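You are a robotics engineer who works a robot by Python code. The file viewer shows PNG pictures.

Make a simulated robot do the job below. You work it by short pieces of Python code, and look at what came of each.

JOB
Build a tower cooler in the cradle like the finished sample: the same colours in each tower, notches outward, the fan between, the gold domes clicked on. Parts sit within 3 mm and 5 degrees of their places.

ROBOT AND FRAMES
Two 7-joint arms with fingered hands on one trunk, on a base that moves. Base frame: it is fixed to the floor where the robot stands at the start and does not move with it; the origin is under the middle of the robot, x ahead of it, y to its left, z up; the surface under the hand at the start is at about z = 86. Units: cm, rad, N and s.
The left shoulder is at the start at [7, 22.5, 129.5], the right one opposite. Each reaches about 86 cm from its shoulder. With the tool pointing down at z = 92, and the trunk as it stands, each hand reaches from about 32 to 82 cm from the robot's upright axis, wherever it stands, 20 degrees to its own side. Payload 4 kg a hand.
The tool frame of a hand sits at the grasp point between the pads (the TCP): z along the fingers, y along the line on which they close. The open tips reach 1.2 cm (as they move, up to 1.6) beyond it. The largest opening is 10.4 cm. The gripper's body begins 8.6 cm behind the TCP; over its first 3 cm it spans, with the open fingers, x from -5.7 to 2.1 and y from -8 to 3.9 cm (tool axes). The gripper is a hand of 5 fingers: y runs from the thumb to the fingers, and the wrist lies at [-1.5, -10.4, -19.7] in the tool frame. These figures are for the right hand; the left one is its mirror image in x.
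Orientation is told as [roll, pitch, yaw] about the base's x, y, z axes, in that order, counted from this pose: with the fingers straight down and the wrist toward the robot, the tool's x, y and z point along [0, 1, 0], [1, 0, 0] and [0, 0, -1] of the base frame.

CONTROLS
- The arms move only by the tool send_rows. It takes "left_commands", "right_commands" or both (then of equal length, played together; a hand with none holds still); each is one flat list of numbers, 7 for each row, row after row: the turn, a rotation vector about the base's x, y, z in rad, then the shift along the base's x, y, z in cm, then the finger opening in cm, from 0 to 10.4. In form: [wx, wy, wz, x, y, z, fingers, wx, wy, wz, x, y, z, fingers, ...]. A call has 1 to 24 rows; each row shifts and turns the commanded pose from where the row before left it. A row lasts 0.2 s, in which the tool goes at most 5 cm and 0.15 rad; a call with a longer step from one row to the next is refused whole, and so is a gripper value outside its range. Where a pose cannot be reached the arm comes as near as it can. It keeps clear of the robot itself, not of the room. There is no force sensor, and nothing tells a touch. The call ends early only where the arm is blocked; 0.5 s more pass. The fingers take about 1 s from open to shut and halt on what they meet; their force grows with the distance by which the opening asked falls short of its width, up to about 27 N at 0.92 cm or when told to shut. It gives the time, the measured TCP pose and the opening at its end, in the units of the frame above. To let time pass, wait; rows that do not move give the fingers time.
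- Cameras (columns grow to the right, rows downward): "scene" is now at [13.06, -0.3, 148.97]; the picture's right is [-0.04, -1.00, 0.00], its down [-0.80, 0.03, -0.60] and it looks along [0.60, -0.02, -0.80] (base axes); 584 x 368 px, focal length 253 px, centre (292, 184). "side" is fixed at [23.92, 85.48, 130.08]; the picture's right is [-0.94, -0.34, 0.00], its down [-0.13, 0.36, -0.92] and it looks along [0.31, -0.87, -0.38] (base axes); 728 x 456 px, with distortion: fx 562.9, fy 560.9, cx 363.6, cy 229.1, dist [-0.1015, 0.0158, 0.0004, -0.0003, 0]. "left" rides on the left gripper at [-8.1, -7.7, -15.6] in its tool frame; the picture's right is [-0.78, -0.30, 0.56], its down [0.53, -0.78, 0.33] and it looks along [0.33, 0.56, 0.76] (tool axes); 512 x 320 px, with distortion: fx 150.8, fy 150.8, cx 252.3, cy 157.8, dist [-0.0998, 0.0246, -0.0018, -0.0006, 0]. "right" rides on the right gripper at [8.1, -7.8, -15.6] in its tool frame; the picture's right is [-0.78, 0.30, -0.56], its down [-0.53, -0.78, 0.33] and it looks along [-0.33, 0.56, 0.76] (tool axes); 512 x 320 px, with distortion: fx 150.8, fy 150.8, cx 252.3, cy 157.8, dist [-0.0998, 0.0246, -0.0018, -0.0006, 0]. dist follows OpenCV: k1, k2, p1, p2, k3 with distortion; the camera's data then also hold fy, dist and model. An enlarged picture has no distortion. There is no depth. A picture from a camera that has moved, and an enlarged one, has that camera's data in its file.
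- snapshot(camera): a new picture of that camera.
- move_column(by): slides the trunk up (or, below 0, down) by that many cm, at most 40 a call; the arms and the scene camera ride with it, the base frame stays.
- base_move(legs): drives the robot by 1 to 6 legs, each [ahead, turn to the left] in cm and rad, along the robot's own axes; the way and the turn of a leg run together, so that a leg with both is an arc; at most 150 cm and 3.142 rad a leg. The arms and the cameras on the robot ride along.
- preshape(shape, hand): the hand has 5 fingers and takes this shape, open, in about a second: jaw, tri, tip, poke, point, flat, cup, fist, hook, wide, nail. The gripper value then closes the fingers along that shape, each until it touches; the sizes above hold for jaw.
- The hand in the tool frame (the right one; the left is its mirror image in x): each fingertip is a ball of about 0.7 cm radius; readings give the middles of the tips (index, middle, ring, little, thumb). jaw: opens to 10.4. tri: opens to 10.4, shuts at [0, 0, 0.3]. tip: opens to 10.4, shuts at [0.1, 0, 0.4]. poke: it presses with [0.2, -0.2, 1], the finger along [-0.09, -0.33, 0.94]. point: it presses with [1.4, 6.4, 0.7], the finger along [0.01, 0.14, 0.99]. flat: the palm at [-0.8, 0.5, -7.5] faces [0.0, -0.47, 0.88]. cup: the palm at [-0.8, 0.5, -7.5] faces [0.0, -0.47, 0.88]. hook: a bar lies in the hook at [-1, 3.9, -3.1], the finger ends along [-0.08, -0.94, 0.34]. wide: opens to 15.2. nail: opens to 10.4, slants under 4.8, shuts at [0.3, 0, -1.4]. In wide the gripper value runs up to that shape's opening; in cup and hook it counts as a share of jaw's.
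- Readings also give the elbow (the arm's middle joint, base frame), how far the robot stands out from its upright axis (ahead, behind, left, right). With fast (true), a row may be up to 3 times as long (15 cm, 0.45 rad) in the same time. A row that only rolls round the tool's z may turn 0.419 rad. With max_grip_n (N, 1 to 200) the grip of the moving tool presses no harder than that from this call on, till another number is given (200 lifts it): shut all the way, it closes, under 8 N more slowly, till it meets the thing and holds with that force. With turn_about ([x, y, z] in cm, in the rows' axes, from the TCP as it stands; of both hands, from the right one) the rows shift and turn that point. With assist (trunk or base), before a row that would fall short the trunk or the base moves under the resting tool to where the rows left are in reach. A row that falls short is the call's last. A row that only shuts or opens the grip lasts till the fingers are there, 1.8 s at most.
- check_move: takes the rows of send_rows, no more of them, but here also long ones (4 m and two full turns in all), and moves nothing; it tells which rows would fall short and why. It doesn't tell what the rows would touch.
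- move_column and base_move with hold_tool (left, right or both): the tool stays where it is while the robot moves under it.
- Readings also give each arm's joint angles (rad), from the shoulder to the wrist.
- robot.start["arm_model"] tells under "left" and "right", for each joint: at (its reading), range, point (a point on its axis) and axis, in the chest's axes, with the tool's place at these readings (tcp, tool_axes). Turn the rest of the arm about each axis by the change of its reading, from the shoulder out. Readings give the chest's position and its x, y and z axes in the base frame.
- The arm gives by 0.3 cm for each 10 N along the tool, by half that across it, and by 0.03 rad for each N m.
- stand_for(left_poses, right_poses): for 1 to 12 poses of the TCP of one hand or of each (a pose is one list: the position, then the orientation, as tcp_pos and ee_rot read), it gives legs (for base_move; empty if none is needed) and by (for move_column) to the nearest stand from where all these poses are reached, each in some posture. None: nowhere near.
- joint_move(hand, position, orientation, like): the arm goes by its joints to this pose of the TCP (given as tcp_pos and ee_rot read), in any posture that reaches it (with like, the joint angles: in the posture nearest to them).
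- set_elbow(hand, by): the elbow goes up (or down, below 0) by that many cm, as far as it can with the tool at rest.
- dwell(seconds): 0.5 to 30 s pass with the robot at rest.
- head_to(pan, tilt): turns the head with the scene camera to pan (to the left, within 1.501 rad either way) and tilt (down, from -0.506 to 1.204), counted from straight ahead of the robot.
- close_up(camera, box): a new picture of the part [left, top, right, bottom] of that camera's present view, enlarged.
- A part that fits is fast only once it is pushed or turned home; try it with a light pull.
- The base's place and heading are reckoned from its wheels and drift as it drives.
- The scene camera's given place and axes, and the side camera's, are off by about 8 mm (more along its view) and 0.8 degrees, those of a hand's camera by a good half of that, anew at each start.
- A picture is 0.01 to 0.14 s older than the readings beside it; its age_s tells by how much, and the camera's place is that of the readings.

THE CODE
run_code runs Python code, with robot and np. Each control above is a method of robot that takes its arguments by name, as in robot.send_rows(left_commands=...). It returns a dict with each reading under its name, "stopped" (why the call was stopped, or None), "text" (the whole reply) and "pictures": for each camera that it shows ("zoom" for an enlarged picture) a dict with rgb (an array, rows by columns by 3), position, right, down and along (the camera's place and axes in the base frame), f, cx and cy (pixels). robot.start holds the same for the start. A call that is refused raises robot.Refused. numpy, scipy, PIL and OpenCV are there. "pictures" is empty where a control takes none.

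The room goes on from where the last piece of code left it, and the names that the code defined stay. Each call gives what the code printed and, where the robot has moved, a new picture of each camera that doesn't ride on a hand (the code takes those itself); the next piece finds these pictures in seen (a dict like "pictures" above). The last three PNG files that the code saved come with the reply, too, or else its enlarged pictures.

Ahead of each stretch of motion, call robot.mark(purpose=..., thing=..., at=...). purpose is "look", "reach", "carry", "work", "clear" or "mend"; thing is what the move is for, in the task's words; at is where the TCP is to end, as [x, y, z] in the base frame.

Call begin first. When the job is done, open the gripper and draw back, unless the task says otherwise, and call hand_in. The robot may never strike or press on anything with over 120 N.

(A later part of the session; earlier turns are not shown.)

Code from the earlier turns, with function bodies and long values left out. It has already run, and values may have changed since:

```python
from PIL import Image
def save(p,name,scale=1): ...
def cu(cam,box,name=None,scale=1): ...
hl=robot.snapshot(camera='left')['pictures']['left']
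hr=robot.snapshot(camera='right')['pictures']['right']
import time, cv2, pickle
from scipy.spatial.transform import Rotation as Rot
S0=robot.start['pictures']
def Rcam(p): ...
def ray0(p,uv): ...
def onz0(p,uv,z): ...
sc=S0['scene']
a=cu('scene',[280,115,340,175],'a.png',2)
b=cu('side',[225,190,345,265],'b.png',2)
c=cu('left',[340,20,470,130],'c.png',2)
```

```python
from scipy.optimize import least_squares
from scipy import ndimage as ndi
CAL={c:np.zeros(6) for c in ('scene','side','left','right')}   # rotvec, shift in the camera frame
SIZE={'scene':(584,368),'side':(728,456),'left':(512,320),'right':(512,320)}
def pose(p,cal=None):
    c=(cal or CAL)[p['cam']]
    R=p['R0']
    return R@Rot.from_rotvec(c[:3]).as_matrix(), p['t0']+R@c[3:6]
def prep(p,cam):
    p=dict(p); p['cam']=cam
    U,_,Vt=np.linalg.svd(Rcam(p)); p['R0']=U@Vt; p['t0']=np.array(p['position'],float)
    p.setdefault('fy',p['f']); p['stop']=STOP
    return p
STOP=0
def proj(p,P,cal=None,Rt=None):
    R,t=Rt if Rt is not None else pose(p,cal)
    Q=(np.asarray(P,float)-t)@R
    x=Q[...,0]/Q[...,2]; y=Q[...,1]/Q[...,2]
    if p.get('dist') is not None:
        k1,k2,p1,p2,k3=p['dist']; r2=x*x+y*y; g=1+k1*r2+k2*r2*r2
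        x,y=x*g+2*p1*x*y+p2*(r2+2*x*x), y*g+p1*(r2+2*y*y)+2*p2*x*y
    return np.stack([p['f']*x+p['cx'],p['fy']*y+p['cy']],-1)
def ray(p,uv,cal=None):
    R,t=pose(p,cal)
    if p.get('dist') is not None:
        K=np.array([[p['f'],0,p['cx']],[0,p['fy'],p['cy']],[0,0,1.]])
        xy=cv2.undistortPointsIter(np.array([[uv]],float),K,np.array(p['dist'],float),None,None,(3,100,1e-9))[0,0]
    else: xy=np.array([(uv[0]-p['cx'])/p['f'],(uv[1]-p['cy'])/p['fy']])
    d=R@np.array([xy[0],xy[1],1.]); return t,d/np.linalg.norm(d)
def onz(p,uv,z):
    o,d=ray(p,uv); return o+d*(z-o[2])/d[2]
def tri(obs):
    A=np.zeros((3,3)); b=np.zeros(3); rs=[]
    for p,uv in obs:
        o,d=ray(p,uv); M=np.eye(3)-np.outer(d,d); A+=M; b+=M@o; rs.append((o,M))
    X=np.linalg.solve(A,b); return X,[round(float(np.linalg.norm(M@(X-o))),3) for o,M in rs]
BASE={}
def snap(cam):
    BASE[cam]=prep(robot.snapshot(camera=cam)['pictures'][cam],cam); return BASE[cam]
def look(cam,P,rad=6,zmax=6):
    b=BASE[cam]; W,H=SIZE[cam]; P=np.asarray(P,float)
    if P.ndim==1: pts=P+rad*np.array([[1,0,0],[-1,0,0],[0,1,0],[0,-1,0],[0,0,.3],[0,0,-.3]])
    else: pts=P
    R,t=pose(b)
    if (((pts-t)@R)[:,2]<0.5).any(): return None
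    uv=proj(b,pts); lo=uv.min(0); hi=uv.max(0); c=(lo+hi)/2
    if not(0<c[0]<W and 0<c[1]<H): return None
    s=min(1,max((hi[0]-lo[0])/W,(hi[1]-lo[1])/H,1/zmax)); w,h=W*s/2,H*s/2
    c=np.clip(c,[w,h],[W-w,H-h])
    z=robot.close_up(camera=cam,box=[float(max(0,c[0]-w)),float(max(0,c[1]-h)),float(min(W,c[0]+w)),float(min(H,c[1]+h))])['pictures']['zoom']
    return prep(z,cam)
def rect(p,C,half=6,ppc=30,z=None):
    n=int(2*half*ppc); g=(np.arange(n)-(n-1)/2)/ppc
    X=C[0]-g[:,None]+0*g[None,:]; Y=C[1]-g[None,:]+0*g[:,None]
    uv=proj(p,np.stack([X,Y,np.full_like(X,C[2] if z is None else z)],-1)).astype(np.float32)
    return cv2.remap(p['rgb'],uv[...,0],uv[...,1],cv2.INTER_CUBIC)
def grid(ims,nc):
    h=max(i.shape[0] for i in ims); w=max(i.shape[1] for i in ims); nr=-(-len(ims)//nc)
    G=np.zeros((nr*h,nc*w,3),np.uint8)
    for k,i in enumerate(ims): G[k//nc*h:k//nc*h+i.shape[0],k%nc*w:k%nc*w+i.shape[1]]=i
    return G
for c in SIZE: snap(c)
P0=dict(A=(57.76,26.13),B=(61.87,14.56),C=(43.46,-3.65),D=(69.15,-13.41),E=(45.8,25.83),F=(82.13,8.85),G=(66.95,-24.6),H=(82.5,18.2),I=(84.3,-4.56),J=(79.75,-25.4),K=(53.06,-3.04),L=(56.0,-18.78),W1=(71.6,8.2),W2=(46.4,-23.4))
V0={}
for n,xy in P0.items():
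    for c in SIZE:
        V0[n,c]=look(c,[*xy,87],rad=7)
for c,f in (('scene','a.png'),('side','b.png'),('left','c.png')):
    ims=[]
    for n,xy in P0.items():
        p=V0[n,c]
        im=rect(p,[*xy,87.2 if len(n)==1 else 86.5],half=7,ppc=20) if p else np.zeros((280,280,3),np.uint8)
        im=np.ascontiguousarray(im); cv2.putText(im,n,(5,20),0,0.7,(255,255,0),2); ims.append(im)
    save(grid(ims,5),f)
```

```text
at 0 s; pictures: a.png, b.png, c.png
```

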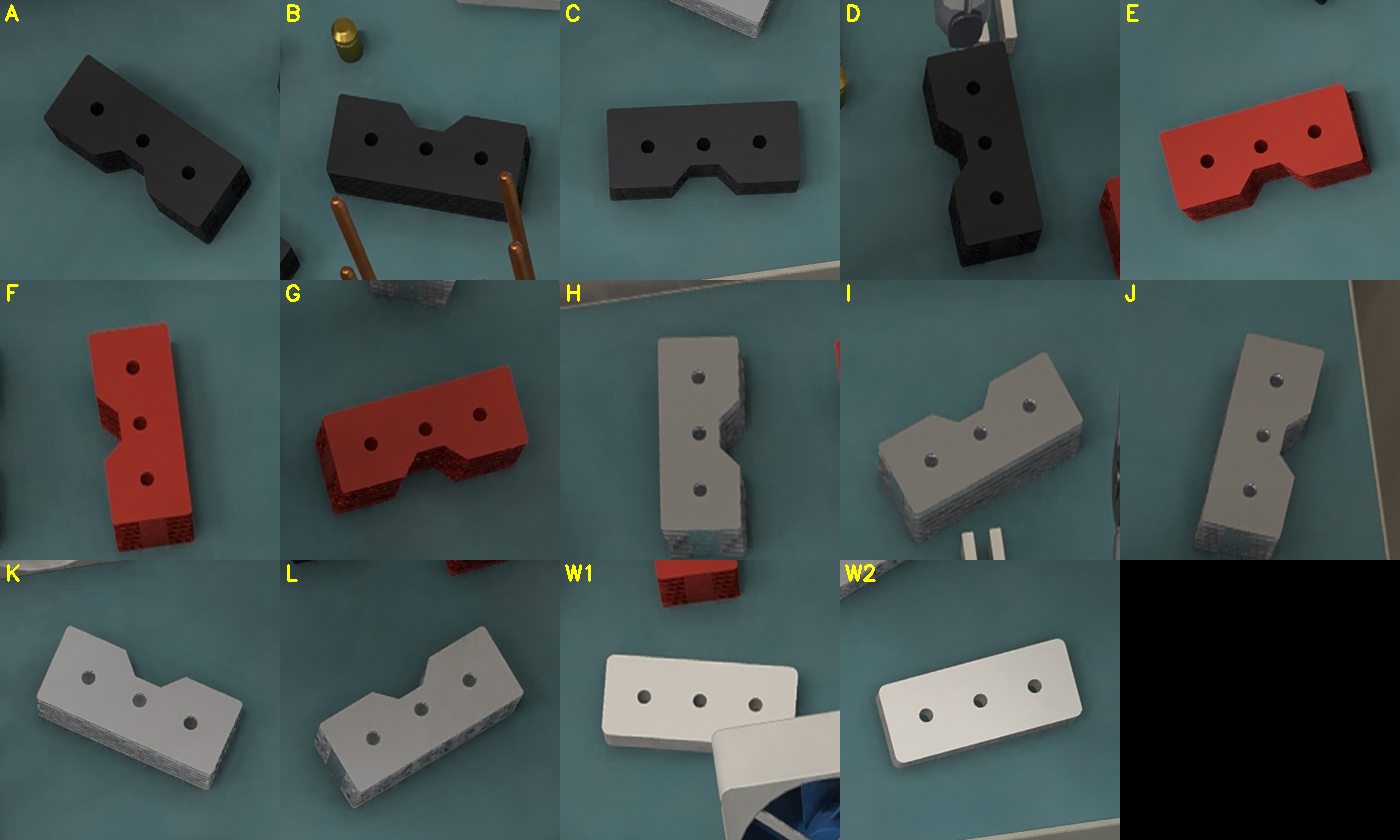

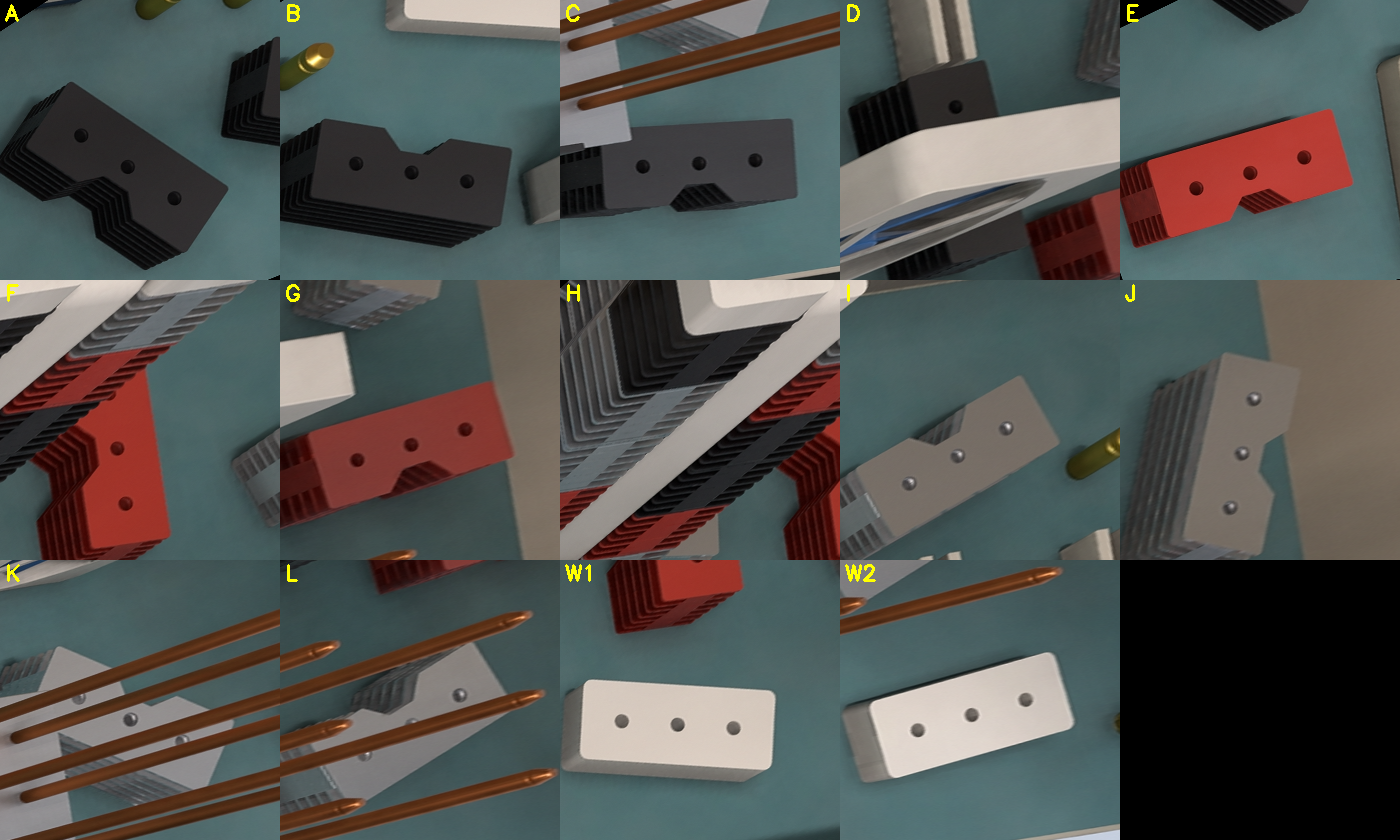

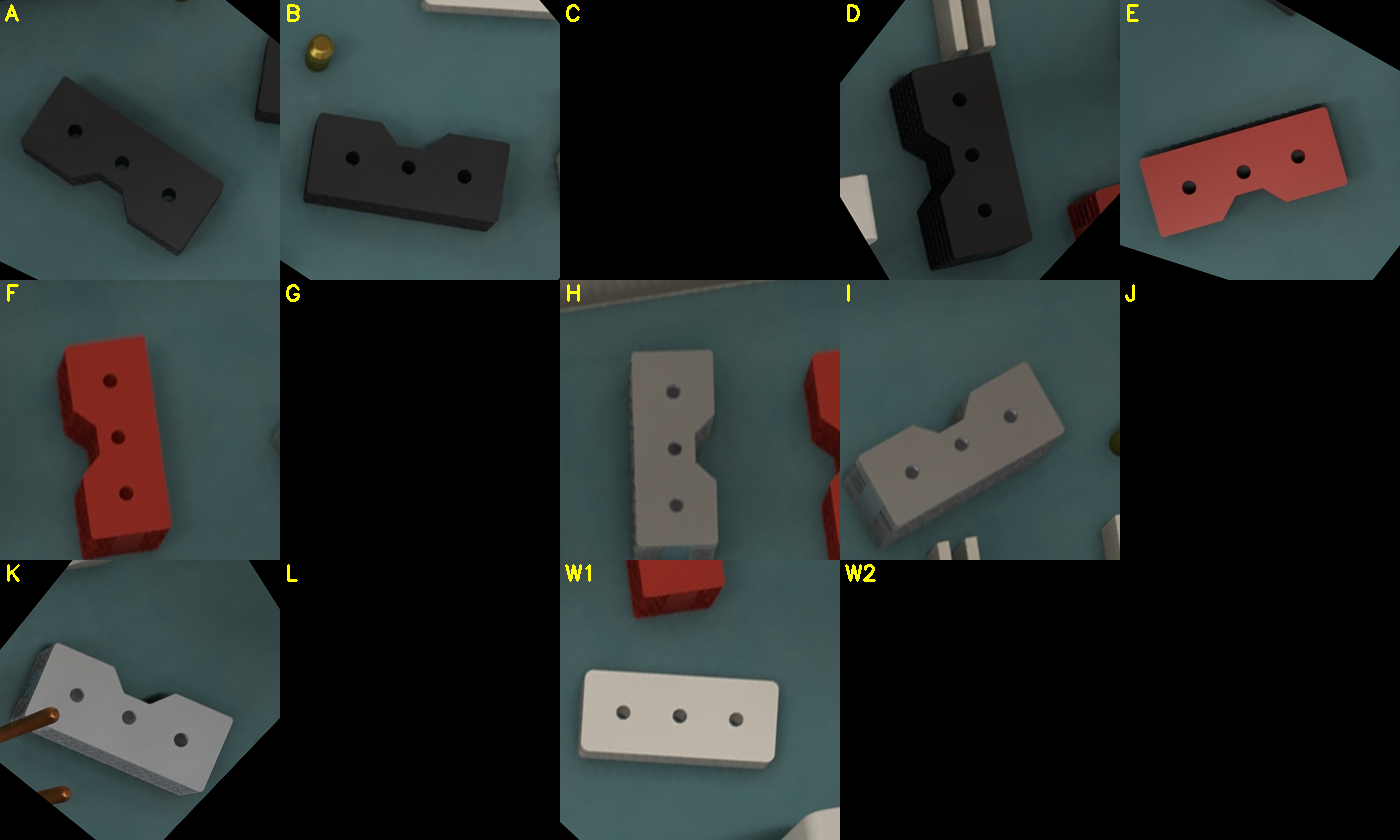

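```python
def gray(im): return im.astype(np.float32).mean(2)
def px2w(C,half,ppc,ij):
    n=int(2*half*ppc); return np.array([C[0]-(ij[1]-(n-1)/2)/ppc, C[1]-(ij[0]-(n-1)/2)/ppc, C[2]])
def ringmap(p,C,half,ppc=30,r=0.34):
    g=np.log(ndi.gaussian_filter(gray(rect(p,C,half,ppc)),1.0)+12)
    gy,gx=np.gradient(g); sc=np.zeros_like(g)
    for a in np.linspace(0,2*np.pi,24,endpoint=False):
        d=np.clip(gx*np.cos(a)+gy*np.sin(a),-0.01,0.035)
        sc+=ndi.shift(d,(-r*ppc*np.sin(a),-r*ppc*np.cos(a)),order=1)
    return sc/24/0.035
def fitcircle(p,C,r=0.34,w=0.12,Rt=None,ax=None):
    """hole rim in the level plane through C (or plane ax); returns centre, radius, rms, share of inliers"""
    C=np.array(C,float); G=gray(p['rgb']); e1,e2=(np.array([1.,0,0]),np.array([0,1.,0])) if ax is None else ax
    an=np.linspace(0,2*np.pi,48,endpoint=False); D=np.cos(an)[:,None]*e1+np.sin(an)[:,None]*e2; D2=np.c_[np.cos(an),np.sin(an)]
    for it in range(3):
        rr=np.linspace(r-w,r+w,41)
        uv=proj(p,C+D[:,None,:]*rr[None,:,None],Rt=Rt)
        if uv[...,0].min()<1 or uv[...,1].min()<1 or uv[...,0].max()>G.shape[1]-2 or uv[...,1].max()>G.shape[0]-2: return None
        I=ndi.map_coordinates(G,[uv[...,1],uv[...,0]],order=3,prefilter=True)
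        d=ndi.gaussian_filter1d(I,2,axis=1,order=1,mode='nearest'); k=d[:,2:-2].argmax(1)+2
        wt=d[np.arange(48),k]; ok=(k>2)&(k<38)&(wt>0.25*np.median(wt))
        if ok.sum()<14: return None
        pts=D2[ok]*rr[k[ok]][:,None]
        s=least_squares(lambda x:np.r_[np.linalg.norm(pts-x[:2],axis=1)-x[2],0.3*(x[2]-r)],[0,0,r],loss='cauchy',f_scale=0.012)
        C=C+s.x[0]*e1+s.x[1]*e2; w=max(0.08,w*0.8)
    res=s.fun[:-1]
    return C,s.x[2],float(np.median(np.abs(res))),float((np.abs(res)<0.025).sum()/48)
def find3(p,C,yaw,dyaw=0.06,srch=2.0,pitch=2.8):
    half=srch+3.6; ppc=24; sc=ringmap(p,C,half,ppc); best=(-9,)
    n=sc.shape[0]; m=np.zeros_like(sc); a=int(n/2-srch*ppc); b=int(n/2+srch*ppc); m[a:b,a:b]=1
    for y in np.arange(yaw-dyaw,yaw+dyaw+1e-6,0.015):
        s=np.array([np.cos(y),np.sin(y)])*pitch*ppc
        t=(sc+ndi.shift(sc,s,order=1)+ndi.shift(sc,-s,order=1))*m
        k=np.unravel_index(t.argmax(),t.shape)
        if t[k]>best[0]: best=(t[k],k,y)
    return px2w(C,half,ppc,(best[1][1],best[1][0])),best[2],best[0]/3
# long-axis yaw, chosen so that the notch points to yaw+90 deg
YAW0=dict(A=55,B=-100,C=92,D=12,E=105,F=7,G=105,H=181,I=-61,J=166,K=-114,L=-59,W1=-94,W2=105)
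OBS=[]
for n,xy in P0.items():
    z=87.2 if len(n)==1 else 86.5
    for c in SIZE:
        p=V0[n,c]
        if p is None: continue
        C,y,s=find3(p,[*xy,z],np.radians(YAW0[n]))
        out=[]
        for k in (-1,0,1):
            f=fitcircle(p,C+k*2.8*np.array([np.cos(y),np.sin(y),0]))
            if f and f[3]>0.6 and s>0.3:
                OBS.append((p,n,k,proj(p,f[0]))); out.append('%.2f/%.2f'%(f[1],f[3]))
            else: out.append('-')
        print(n,c,C,round(np.degrees(y),1),round(s,2),out)
```

```text
A scene [57.739 25.984 87.2  ] 55.0 1.0 ['0.34/0.96', '0.34/1.00', '0.34/0.98']
A side [56.447 26.734 87.2  ] 55.9 1.0 ['0.35/1.00', '0.35/1.00', '0.35/1.00']
A left [56.572 27.026 87.2  ] 55.9 1.0 ['0.36/0.98', '0.35/0.96', '0.35/1.00']
A right [56.322 26.651 87.2  ] 55.9 1.0 ['0.35/1.00', '0.35/1.00', '0.35/1.00']
B scene [61.432 14.248 87.2  ] -100.0 1.0 ['0.34/1.00', '0.34/0.98', '0.34/1.00']
B side [60.266 14.956 87.2  ] -99.1 1.0 ['0.35/1.00', '0.35/1.00', '0.35/1.00']
B left [60.474 15.123 87.2  ] -100.0 1.0 ['0.35/0.88', '0.35/0.92', '0.35/0.98']
B right [60.057 14.956 87.2  ] -100.0 1.0 ['0.34/0.98', '0.34/0.96', '0.34/1.00']
C scene [43.231 -3.837 87.2  ] 92.0 1.0 ['0.34/0.98', '0.34/1.00', '0.34/0.90']
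C side [42.273 -3.629 87.2  ] 92.9 1.0 ['0.35/1.00', '0.35/1.00', '0.35/1.00']
C right [42.148 -3.296 87.2  ] 92.9 1.0 ['0.35/1.00', '0.34/1.00', '0.35/1.00']
D scene [ 69.004 -13.681  87.2  ] 12.0 1.0 ['0.35/0.96', '0.35/0.96', '0.34/0.92']
D side [ 68.046 -12.764  87.2  ] 11.1 0.45 ['-', '-', '0.34/1.00']
D left [ 68.379 -13.014  87.2  ] 12.9 1.0 ['0.36/0.98', '0.36/0.96', '0.35/0.94']
D right [ 67.671 -12.723  87.2  ] 12.9 1.0 ['0.34/1.00', '0.34/0.98', '0.33/1.00']
E scene [45.487 25.767 87.2  ] 105.0 1.0 ['0.35/1.00', '0.35/1.00', '0.35/1.00']
E side [44.154 26.309 87.2  ] 105.9 1.0 ['0.35/1.00', '0.35/1.00', '0.35/1.00']
E left [44.196 26.642 87.2  ] 105.9 1.0 ['0.35/1.00', '0.35/1.00', '0.35/1.00']
F scene [81.942  8.871 87.2  ] 7.0 1.0 ['0.35/0.96', '0.35/1.00', '0.35/0.94']
F side [80.734  9.996 87.2  ] 8.7 0.84 ['0.35/1.00', '0.35/1.00', '-']
F left [81.276  9.912 87.2  ] 7.9 1.0 ['0.35/1.00', '0.34/1.00', '0.35/0.96']
F right [80.317  9.746 87.2  ] 7.9 1.0 ['0.34/1.00', '0.34/0.96', '0.34/0.98']
G scene [ 66.471 -24.871  87.2  ] 105.0 1.0 ['0.35/0.92', '0.35/1.00', '0.35/0.94']
G side [ 65.721 -24.163  87.2  ] 105.9 1.0 ['0.35/1.00', '0.35/0.98', '0.35/0.98']
G right [ 65.263 -23.788  87.2  ] 105.0 1.0 ['0.34/1.00', '0.34/0.98', '0.34/0.98']
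H scene [81.729 18.221 87.2  ] 181.0 0.98 ['0.36/0.83', '0.36/0.85', '0.35/0.79']
H side [81.938 16.471 87.2  ] 184.4 0.63 ['-', '-', '-']
H left [81.062 19.471 87.2  ] 181.0 1.0 ['0.35/0.71', '0.33/0.79', '0.33/0.79']
H right [82.938 19.054 87.2  ] 179.3 0.66 ['-', '0.34/0.71', '0.34/0.79']
I scene [83.571 -4.539 87.2  ] -60.1 0.95 ['0.36/0.81', '0.34/0.69', '0.36/0.73']
I side [82.529 -3.497 87.2  ] -60.1 0.92 ['0.36/0.92', '0.36/0.92', '0.36/0.92']
I left [83.029 -3.581 87.2  ] -60.1 0.96 ['0.36/0.71', '0.35/0.69', '0.36/0.71']
I right [83.321 -5.914 87.2  ] -61.0 0.68 ['0.32/0.75', '0.33/0.69', '-']
J scene [ 78.896 -25.504  87.2  ] 166.0 0.93 ['0.37/0.83', '0.35/0.75', '0.30/0.73']
J side [ 78.104 -24.546  87.2  ] 167.7 0.97 ['0.36/0.83', '0.36/0.85', '0.36/0.81']
J right [ 80.354 -24.712  87.2  ] 169.4 0.55 ['-', '-', '0.33/0.75']
K scene [53.039 -3.019 87.2  ] -114.0 1.0 ['0.35/0.77', '0.35/0.81', '0.34/0.75']
K side [52.123 -2.603 87.2  ] -113.1 0.67 ['0.36/0.60', '0.36/1.00', '-']
K left [52.164 -2.478 87.2  ] -113.1 1.0 ['0.35/0.96', '0.35/0.90', '0.36/0.92']
K right [51.873 -2.353 87.2  ] -113.1 1.0 ['0.34/1.00', '0.34/1.00', '0.34/1.00']
L scene [ 55.521 -18.843  87.2  ] -59.0 1.0 ['0.35/0.77', '0.35/0.79', '0.35/0.75']
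L side [ 54.812 -18.426  87.2  ] -58.1 0.78 ['0.35/0.65', '-', '0.36/1.00']
L right [ 54.438 -18.009  87.2  ] -58.1 1.0 ['0.35/0.98', '0.34/0.98', '0.34/0.88']
W1 scene [71.537  8.221 86.5  ] -94.0 1.0 ['0.34/1.00', '0.34/1.00', '0.34/1.00']
W1 side [70.371  9.304 86.5  ] -94.0 1.0 ['0.35/1.00', '0.35/1.00', '0.35/1.00']
W1 left [70.787  9.221 86.5  ] -94.0 1.0 ['0.35/1.00', '0.35/1.00', '0.35/1.00']
W1 right [70.162  9.012 86.5  ] -94.0 1.0 ['0.34/1.00', '0.34/1.00', '0.34/1.00']
W2 scene [ 46.379 -23.421  86.5  ] 105.0 1.0 ['0.35/1.00', '0.35/1.00', '0.35/1.00']
W2 side [ 45.629 -23.004  86.5  ] 105.9 1.0 ['0.35/1.00', '0.35/1.00', '0.35/1.00']
W2 right [ 45.462 -22.671  86.5  ] 105.0 1.0 ['0.34/1.00', '0.35/1.00', '0.35/1.00']
at 0 s; pictures: none, as the robot has not moved
```

```python
OBS=[o for o in OBS if not(o[0]['cam']=='right' and o[1] in 'HIJ') and not (o[0]['cam']=='side' and o[1] in 'H')]
names=list(P0); cams=list(SIZE)
PART={n:np.array([*P0[n],np.radians(YAW0[n])]) for n in names}
GEO=dict(zp=87.3,zc=86.6,pitch=2.8)
def ba0():
    global CAL,PART,GEO
    def unpack(x):
        cal={c:x[6*i:6*i+6] for i,c in enumerate(cams)}
        part={n:x[24+3*i:27+3*i] for i,n in enumerate(names)}
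        return cal,part,dict(zp=x[-3],zc=x[-2],pitch=x[-1])
    def f(x,raw=False):
        cal,part,g=unpack(x); r=[]; Rt={}
        for p,n,k,uv in OBS:
            q=part[n]; P=np.array([q[0]+k*g['pitch']*np.cos(q[2]),q[1]+k*g['pitch']*np.sin(q[2]),g['zp'] if len(n)==1 else g['zc']])
            if id(p) not in Rt: Rt[id(p)]=pose(p,cal)
            r.append((proj(p,P,Rt=Rt[id(p)])-uv)/0.4)
        if raw: return np.array(r)*0.4
        r=np.concatenate(r); r=np.sign(r)*np.sqrt(2*np.log1p(r*r/2)+1e-12)
        pr=[cal[c]/(np.array([.008,.008,.008,.45,.45,.7])*(1 if c in('scene','side') else 0.55)) for c in cams]
        return np.concatenate([r,*pr,[(g['pitch']-2.8)/0.05]])
    x0=np.concatenate([CAL[c] for c in cams]+[PART[n] for n in names]+[[GEO['zp'],GEO['zc'],GEO['pitch']]])
    s0=least_squares(lambda x:np.r_[f(x,True).ravel()/2,f(x)[-25:]],x0,x_scale='jac')
    s=least_squares(f,s0.x,x_scale='jac')
    CAL,PART,GEO=unpack(s.x); r=f(s.x,True)
    for c in cams:
        e=np.array([np.linalg.norm(r[i]) for i,o in enumerate(OBS) if o[0]['cam']==c]); print(c,CAL[c].round(4),'med',np.median(e).round(2),'max',e.max().round(2),len(e))
    print(GEO)
ba0()
for n in names: print(n,PART[n][:2],np.degrees(PART[n][2]).round(1))
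R00=np.array([[0,1,0],[1,0,0],[0,0,-1.]]).T
def Rtool(rpy): return Rot.from_euler('xyz',rpy).as_matrix()@R00
ST=robot.start
def tips(st,h):
    return np.array(st[h+'_tcp_pos'])+np.array(st[h+'_fingertips'])@Rtool(st[h+'_ee_rot']).T
def drawpts(p,pts,rad=0.7,scale=2,col=(255,255,0)):
    im=cv2.resize(p['rgb'],None,fx=scale,fy=scale,interpolation=cv2.INTER_CUBIC); R,t=pose(p)
    for P in np.atleast_2d(pts):
        uv=(proj(p,P)+.5)*scale-.5; d=((P-t)@R)[2]
        cv2.circle(im,tuple(int(round(v*16)) for v in uv),int(16*rad*scale*p['f']/d),col,1,cv2.LINE_AA,4)
        cv2.circle(im,tuple(int(round(v*16)) for v in uv),24,col,-1,cv2.LINE_AA,4)
    return im
T=tips(ST,'left')
p1=look('side',T[:4].mean(0),rad=5); p2=look('side',T[4],rad=4); p3=look('scene',T.mean(0),rad=8)
save(drawpts(p1,T),'a.png'); save(drawpts(p2,T),'b.png'); save(drawpts(p3,T),'c.png')
```

```text
scene [-0.004 -0.012 -0.006  0.097  0.382 -0.686] med 0.08 max 0.85 42
side [ 0.     0.001  0.004 -0.166 -0.073  0.023] med 0.1 max 0.3 34
left [ 0.     0.001  0.002  0.226 -0.043  0.313] med 0.17 max 0.32 27
right [ 0.004  0.004  0.    -0.01  -0.2   -0.418] med 0.1 max 0.22 30
{'zp': np.float64(87.43255183119258), 'zc': np.float64(86.63088652996629), 'pitch': np.float64(2.7950071637623495)}
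A [56.487 26.9  ] 55.7
B [60.282 15.168] -99.3
C [42.291 -3.136] 93.0
D [ 68.016 -12.606] 12.9
E [44.25  26.563] 105.8
F [80.753 10.009] 8.0
G [ 65.599 -23.788] 105.7
H [80.566 19.396] 181.5
I [82.501 -3.375] -60.5
J [ 77.985 -24.291] 167.0
K [52.06  -2.203] -113.4
L [ 54.671 -17.943] -58.2
W1 [70.501  9.261] -93.7
W2 [ 45.64  -22.657] 105.6
at 0 s; pictures: a.png, b.png, c.png
```

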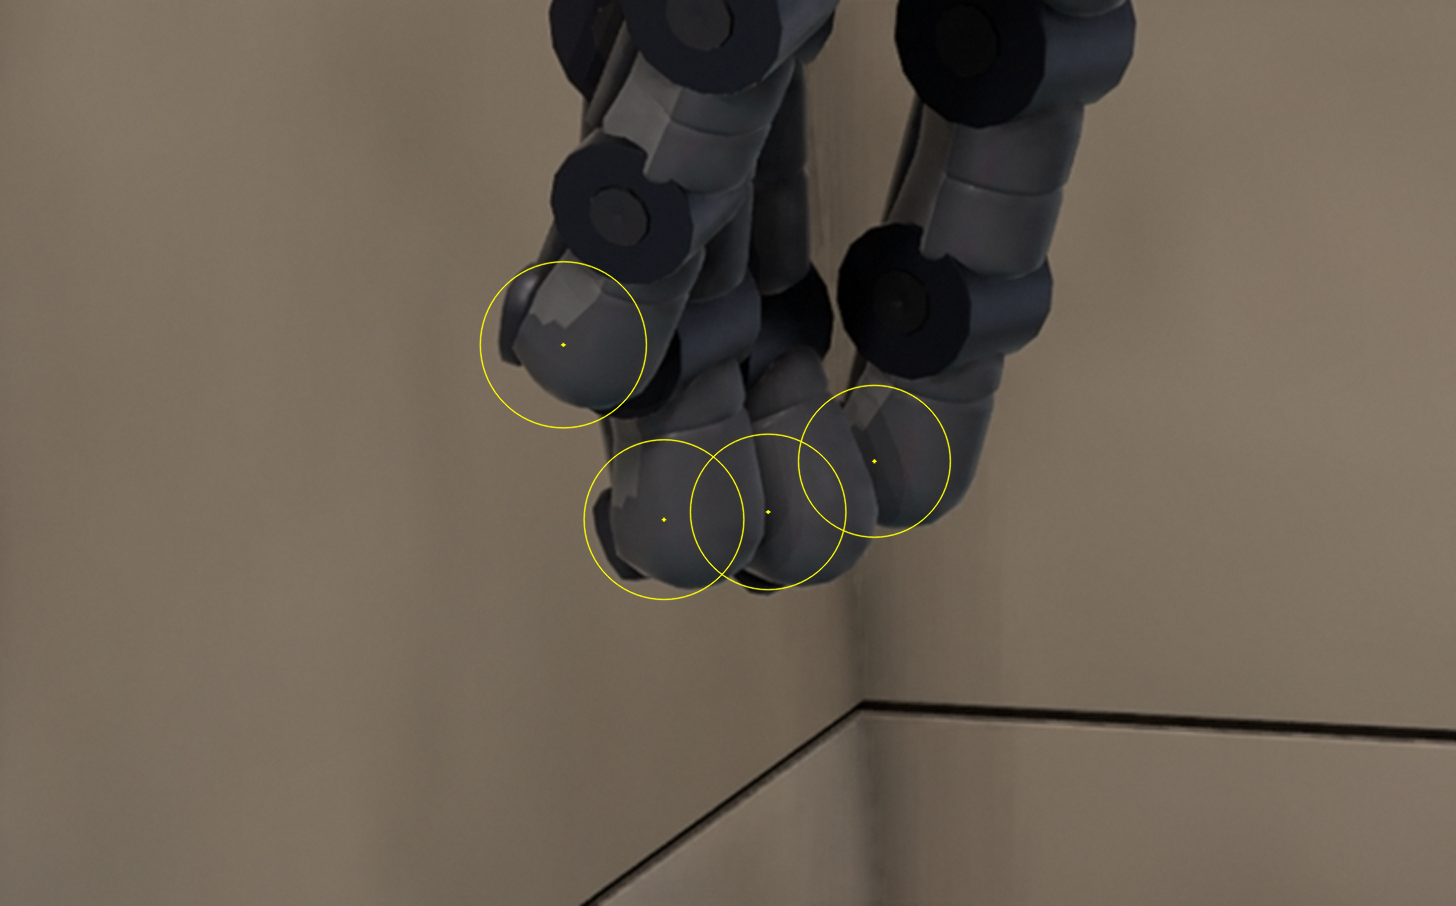

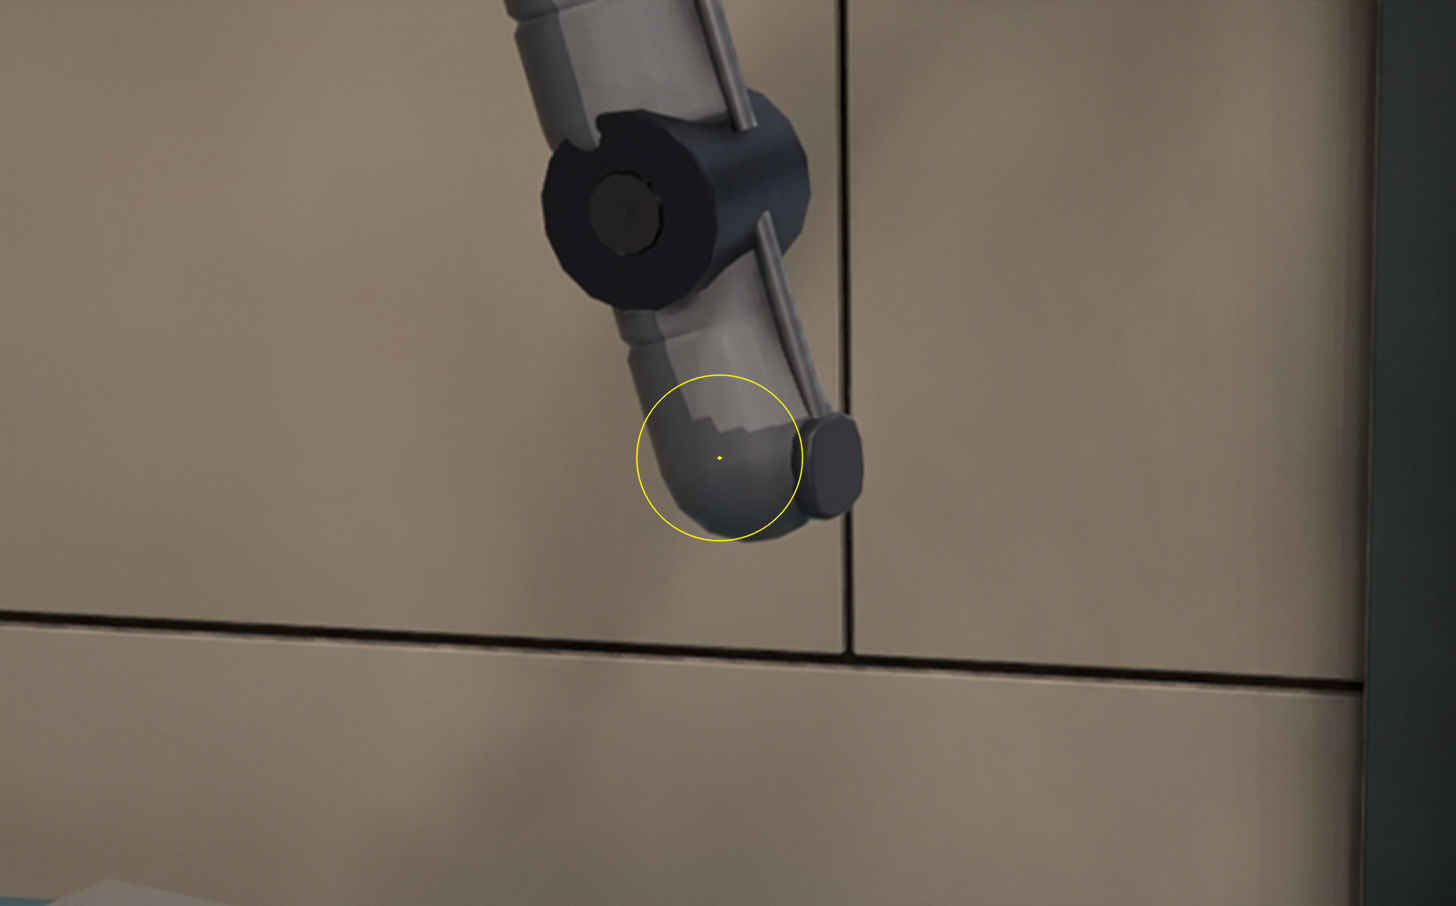

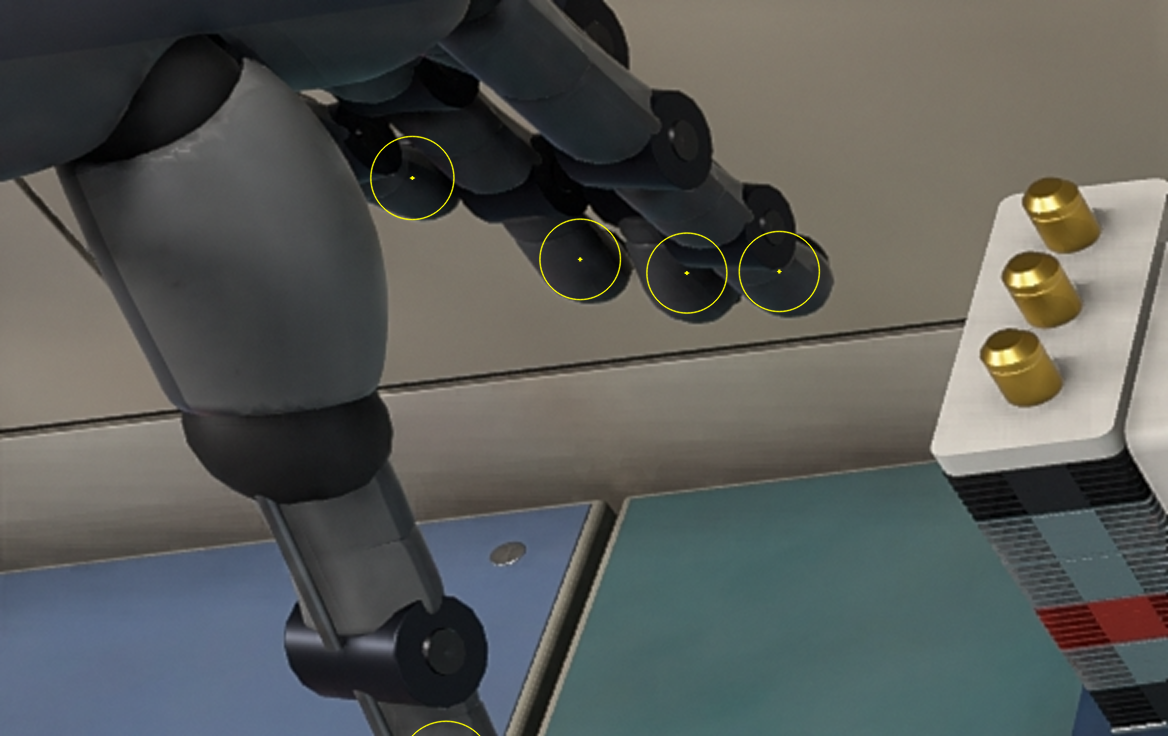

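```python
box=np.array([[x,y,z] for x in (40,52) for y in (5,18) for z in (86,99)],float)
CR={c:look(c,box) for c in SIZE}
save(CR['scene'],'a.png',2.5); save(CR['side'],'b.png',2); 
save(grid([np.array(Image.fromarray(CR[c]['rgb']).resize((1024,640),Image.LANCZOS)) for c in ('left','right')],1),'c.png')
```

```text
at 0 s; pictures: a.png, b.png, c.png
```

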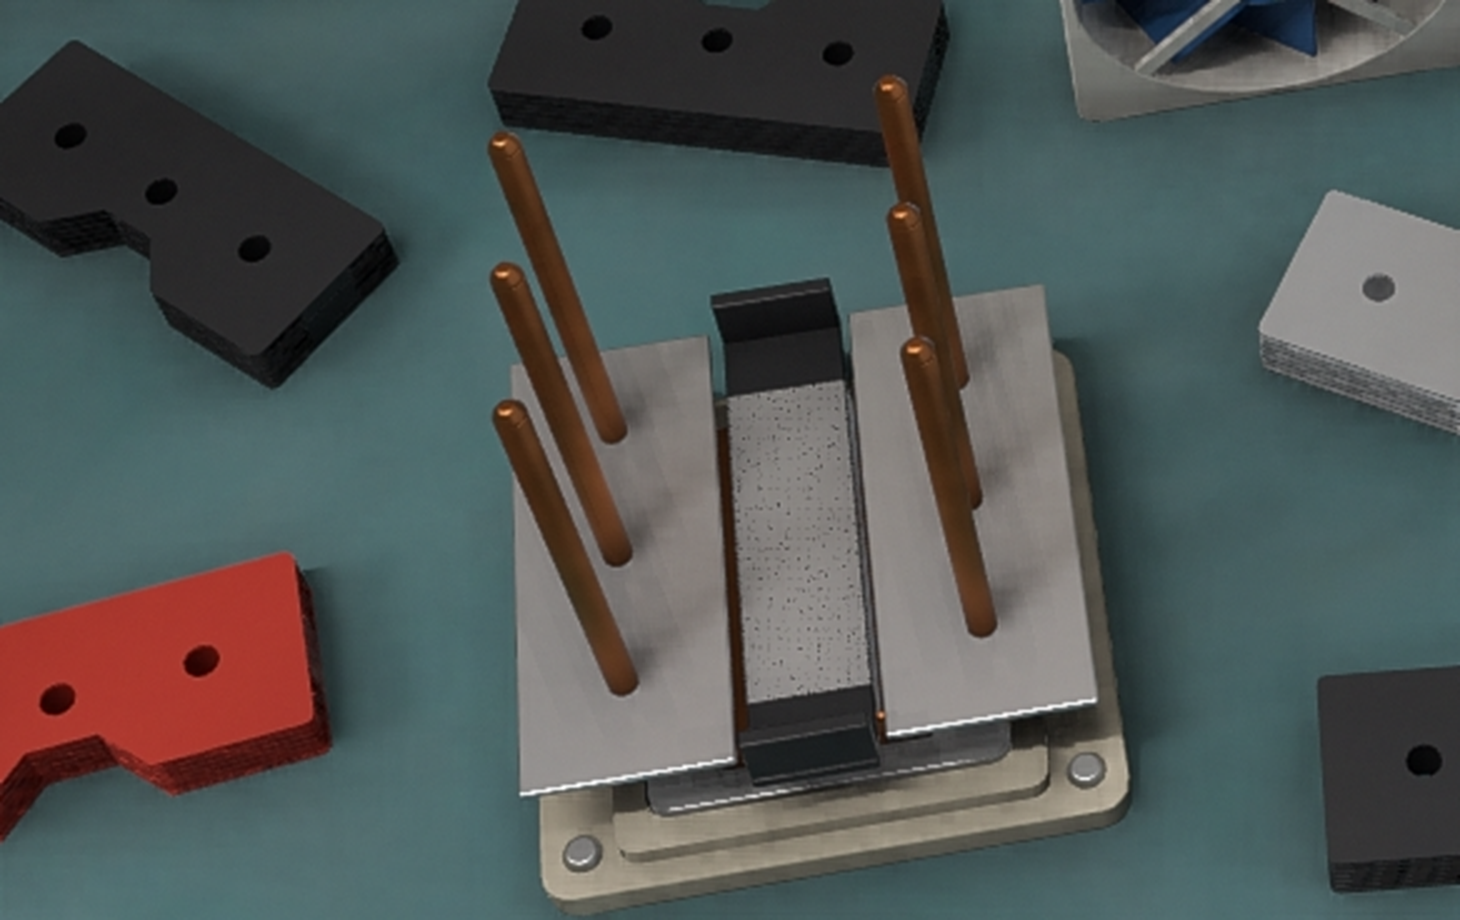

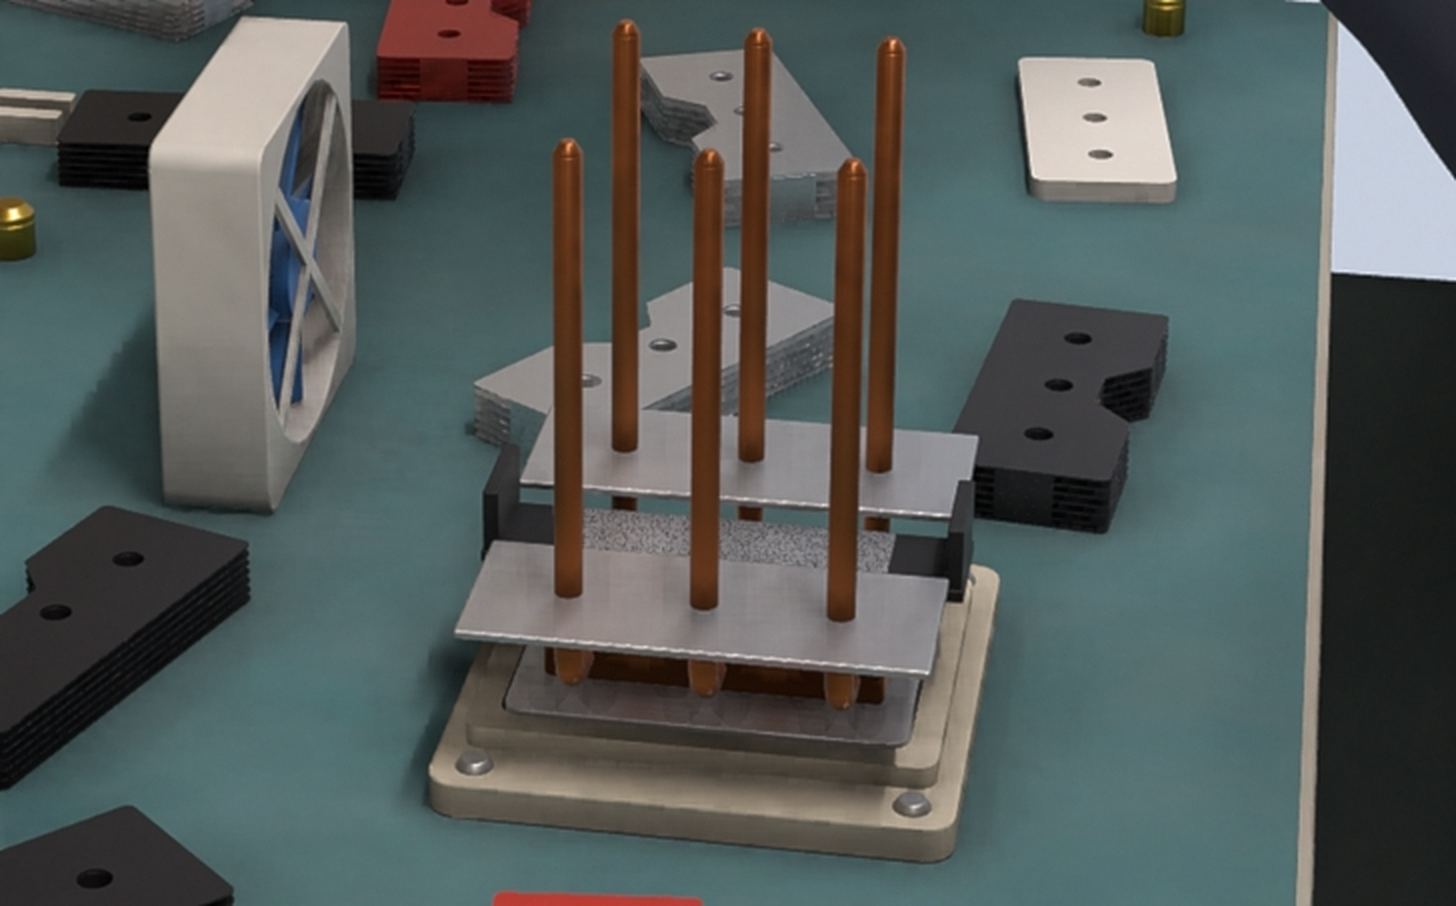

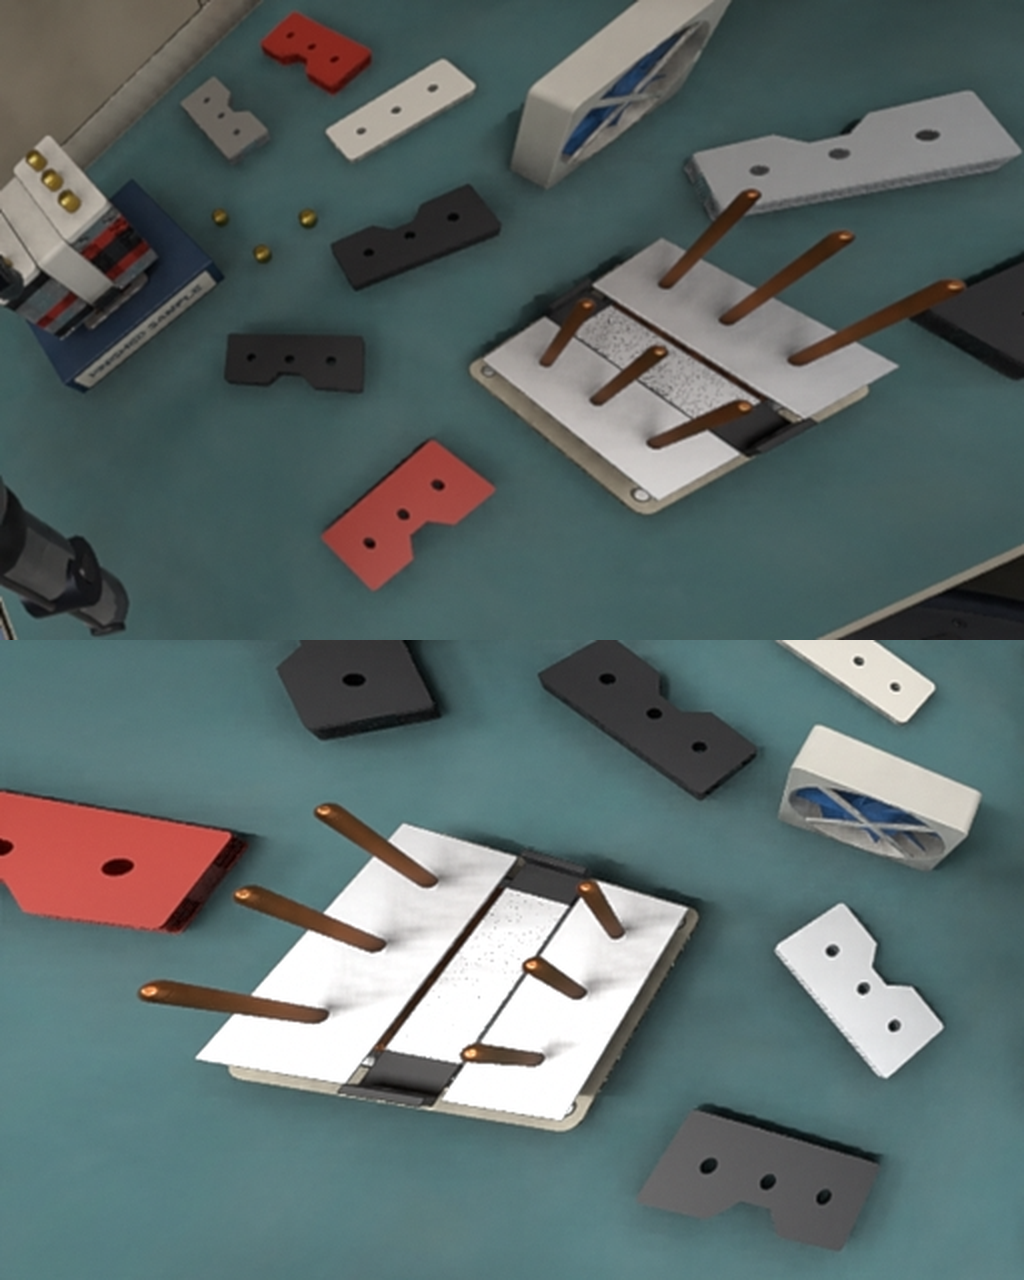

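```python
def U(x,y,s): return ((x+.5)/s-.5,(y+.5)/s-.5)
sc_,sd_=CR['scene'],CR['side']
pairs=dict(Lf=((505,141),(568,142)),Lm=((507,271),(709,152)),Ln=((511,409),(852,161)),Rf=((890,84),(626,23)),Rm=((903,211),(758,32)),Rn=((917,346),(891,41)),
 shL_nl=((521,794),(931,670)),shL_fl=((511,367),(456,631)),shL_fr=((707,337),(492,542)),shL_nr=((737,761),(947,577)),shR_nr=((1097,700),(978,436)),shR_fl=((850,314),(522,481)),
 stopF_l=((711,296),(484,488)),stopN_l=((741,742),(963,535)),screw=((581,851),(912,799)))
for k,(a,b) in pairs.items(): print(k,*tri([(sc_,U(*a,2.5)),(sd_,U(*b,2))]))
```

```text
Lf [ 48.371  15.486 100.11 ] [0.028, 0.028]
Lm [ 45.617  15.078 100.109] [0.024, 0.024]
Ln [ 42.86   14.638 100.113] [0.03, 0.03]
Rf [ 49.396   8.813 100.123] [0.023, 0.023]
Rm [ 46.635   8.398 100.117] [0.01, 0.01]
Rn [ 43.877   7.979 100.103] [0.01, 0.01]
shL_nl [40.57  16.328 90.273] [0.017, 0.017]
shL_fl [49.979 17.794 90.196] [0.013, 0.013]
shL_fr [50.609 13.93  90.174] [0.03, 0.03]
shL_nr [41.195 12.414 90.224] [0.03, 0.03]
shR_nr [42.211  5.761 90.218] [0.007, 0.007]
shR_fl [51.003 11.068 90.202] [0.015, 0.015]
stopF_l [50.868 13.682 91.277] [0.03, 0.03]
stopN_l [41.026 12.17  91.153] [0.055, 0.055]
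screw [40.93  15.933 87.025] [0.013, 0.013]
at 0 s; pictures: none, as the robot has not moved
```

```python
CRD=dict(x=46.126,y=11.738,yaw=np.radians(8.7),sp=6.75,r=0.3,zt=100.11)
def pipe_xy(t,k,c=None,pitch=None):
    c=c or CRD; pitch=pitch or GEO['pitch']; u=np.array([np.cos(c['yaw']),np.sin(c['yaw'])]); v=np.array([-u[1],u[0]])
    return np.array([c['x'],c['y']])+k*pitch*u+(1 if t=='L' else -1)*c['sp']/2*v
def pipe_edges(p,zs,towers='LR',w=0.14,Rt=None,dbg=None):
    """both outline points of each pipe at the heights zs -> (tower,k,z,uv of the middle,radius)"""
    im=p['rgb'].astype(np.float32); Cu=(im[...,0]-0.5*im[...,1]-0.5*im[...,2])/(im.mean(2)+15)
    R,t=Rt if Rt is not None else pose(p); out=[]
    for T in towers:
        for k in (-1,0,1):
            xy=pipe_xy(T,k); d=xy-t[:2]; d/=np.linalg.norm(d); nrm=np.array([-d[1],d[0],0])
            for z in zs:
                s=np.linspace(-0.3-w-0.1,0.3+w+0.1,109); zz=np.linspace(-.15,.15,5)
                P=np.array([*xy,z])+s[None,:,None]*nrm+zz[:,None,None]*np.array([0,0,1.])
                if (((P-t)@R)[...,2]<1).any(): continue
                uv=proj(p,P,Rt=(R,t))
                if uv.min()<2 or uv[...,0].max()>im.shape[1]-3 or uv[...,1].max()>im.shape[0]-3: continue
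                cu_=ndi.map_coordinates(Cu,[uv[...,1],uv[...,0]],order=1).mean(0)
                if not(np.median(cu_[44:65])>0.4 and np.median(cu_[44:65])<1.3 and cu_[:5].max()<0.15 and cu_[-5:].max()<0.15): continue
                col=np.stack([ndi.map_coordinates(im[...,j],[uv[...,1],uv[...,0]],order=1).mean(0) for j in range(3)],-1)
                g=np.linalg.norm(ndi.gaussian_filter1d(col,2.5,axis=0,order=1,mode='nearest'),axis=1)
                a=np.where(np.abs(s+0.3)<w)[0]; b=np.where(np.abs(s-0.3)<w)[0]
                ia=a[g[a].argmax()]; ib=b[g[b].argmax()]
                if ia in(a[0],a[-1]) or ib in(b[0],b[-1]): continue
                rad=(s[ib]-s[ia])/2
                if abs(rad-0.3)>0.035: continue
                out.append((T,k,z,proj(p,np.array([*xy,z])+nrm*(s[ia]+s[ib])/2,Rt=(R,t)),rad))
    return out
PIP=[]
for c in SIZE:
    pics=[CR[c]] if c in('scene','side') else [look(c,[*pipe_xy(T,0),96],rad=5) for T in 'LR']
    for p in pics:
        e=pipe_edges(p,np.arange(91,99.3,0.6)); PIP+=[(p,)+x for x in e]; print(c,len(e),np.mean([x[4] for x in e]))
def pres(p,T,k,uv,c,Rt):
    R,t=Rt; d=R@np.array([(uv[0]-p['cx'])/p['f'],(uv[1]-p['cy'])/p['fy'],1.]); n=np.array([-d[1],d[0]]); n/=np.linalg.norm(n)
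    return (pipe_xy(T,k,c)-t[:2])@n
def f(x):
    c=dict(x=x[0],y=x[1],yaw=x[2],sp=x[3]); return [pres(p,T,k,uv,c,pose(p)) for p,T,k,z,uv,r in PIP]
s=least_squares(f,[CRD['x'],CRD['y'],CRD['yaw'],CRD['sp']],loss='cauchy',f_scale=0.02)
print(s.x,np.degrees(s.x[2]))
for c in SIZE: 
    e=np.array([s.fun[i] for i,o in enumerate(PIP) if o[0]['cam']==c]); print(c,e.mean().round(3),e.std().round(3))
CRD.update(x=s.x[0],y=s.x[1],yaw=s.x[2],sp=s.x[3])
fb=np.array([[x,y,z] for x in (58,64) for y in (-3,8) for z in (86,96)],float)
FN={c:look(c,fb) for c in SIZE}
save(FN['scene'],'a.png',2); save(FN['side'],'b.png',2)
save(grid([np.array(Image.fromarray(FN[c]['rgb']).resize((1024,640),Image.LANCZOS)) for c in ('left','right')],1),'c.png')
```

```text
scene 32 0.28890625000000003
side 55 0.2802727272727273
left 47 0.29276595744680844
left 44 0.2922727272727273
right 42 0.2914285714285714
right 22 0.29113636363636364
[46.118 11.787  0.15   6.787] 8.613485387328325
scene 0.001 0.005
side -0.013 0.009
left 0.006 0.006
right -0.0 0.003
at 0 s; pictures: a.png, b.png, c.png
```

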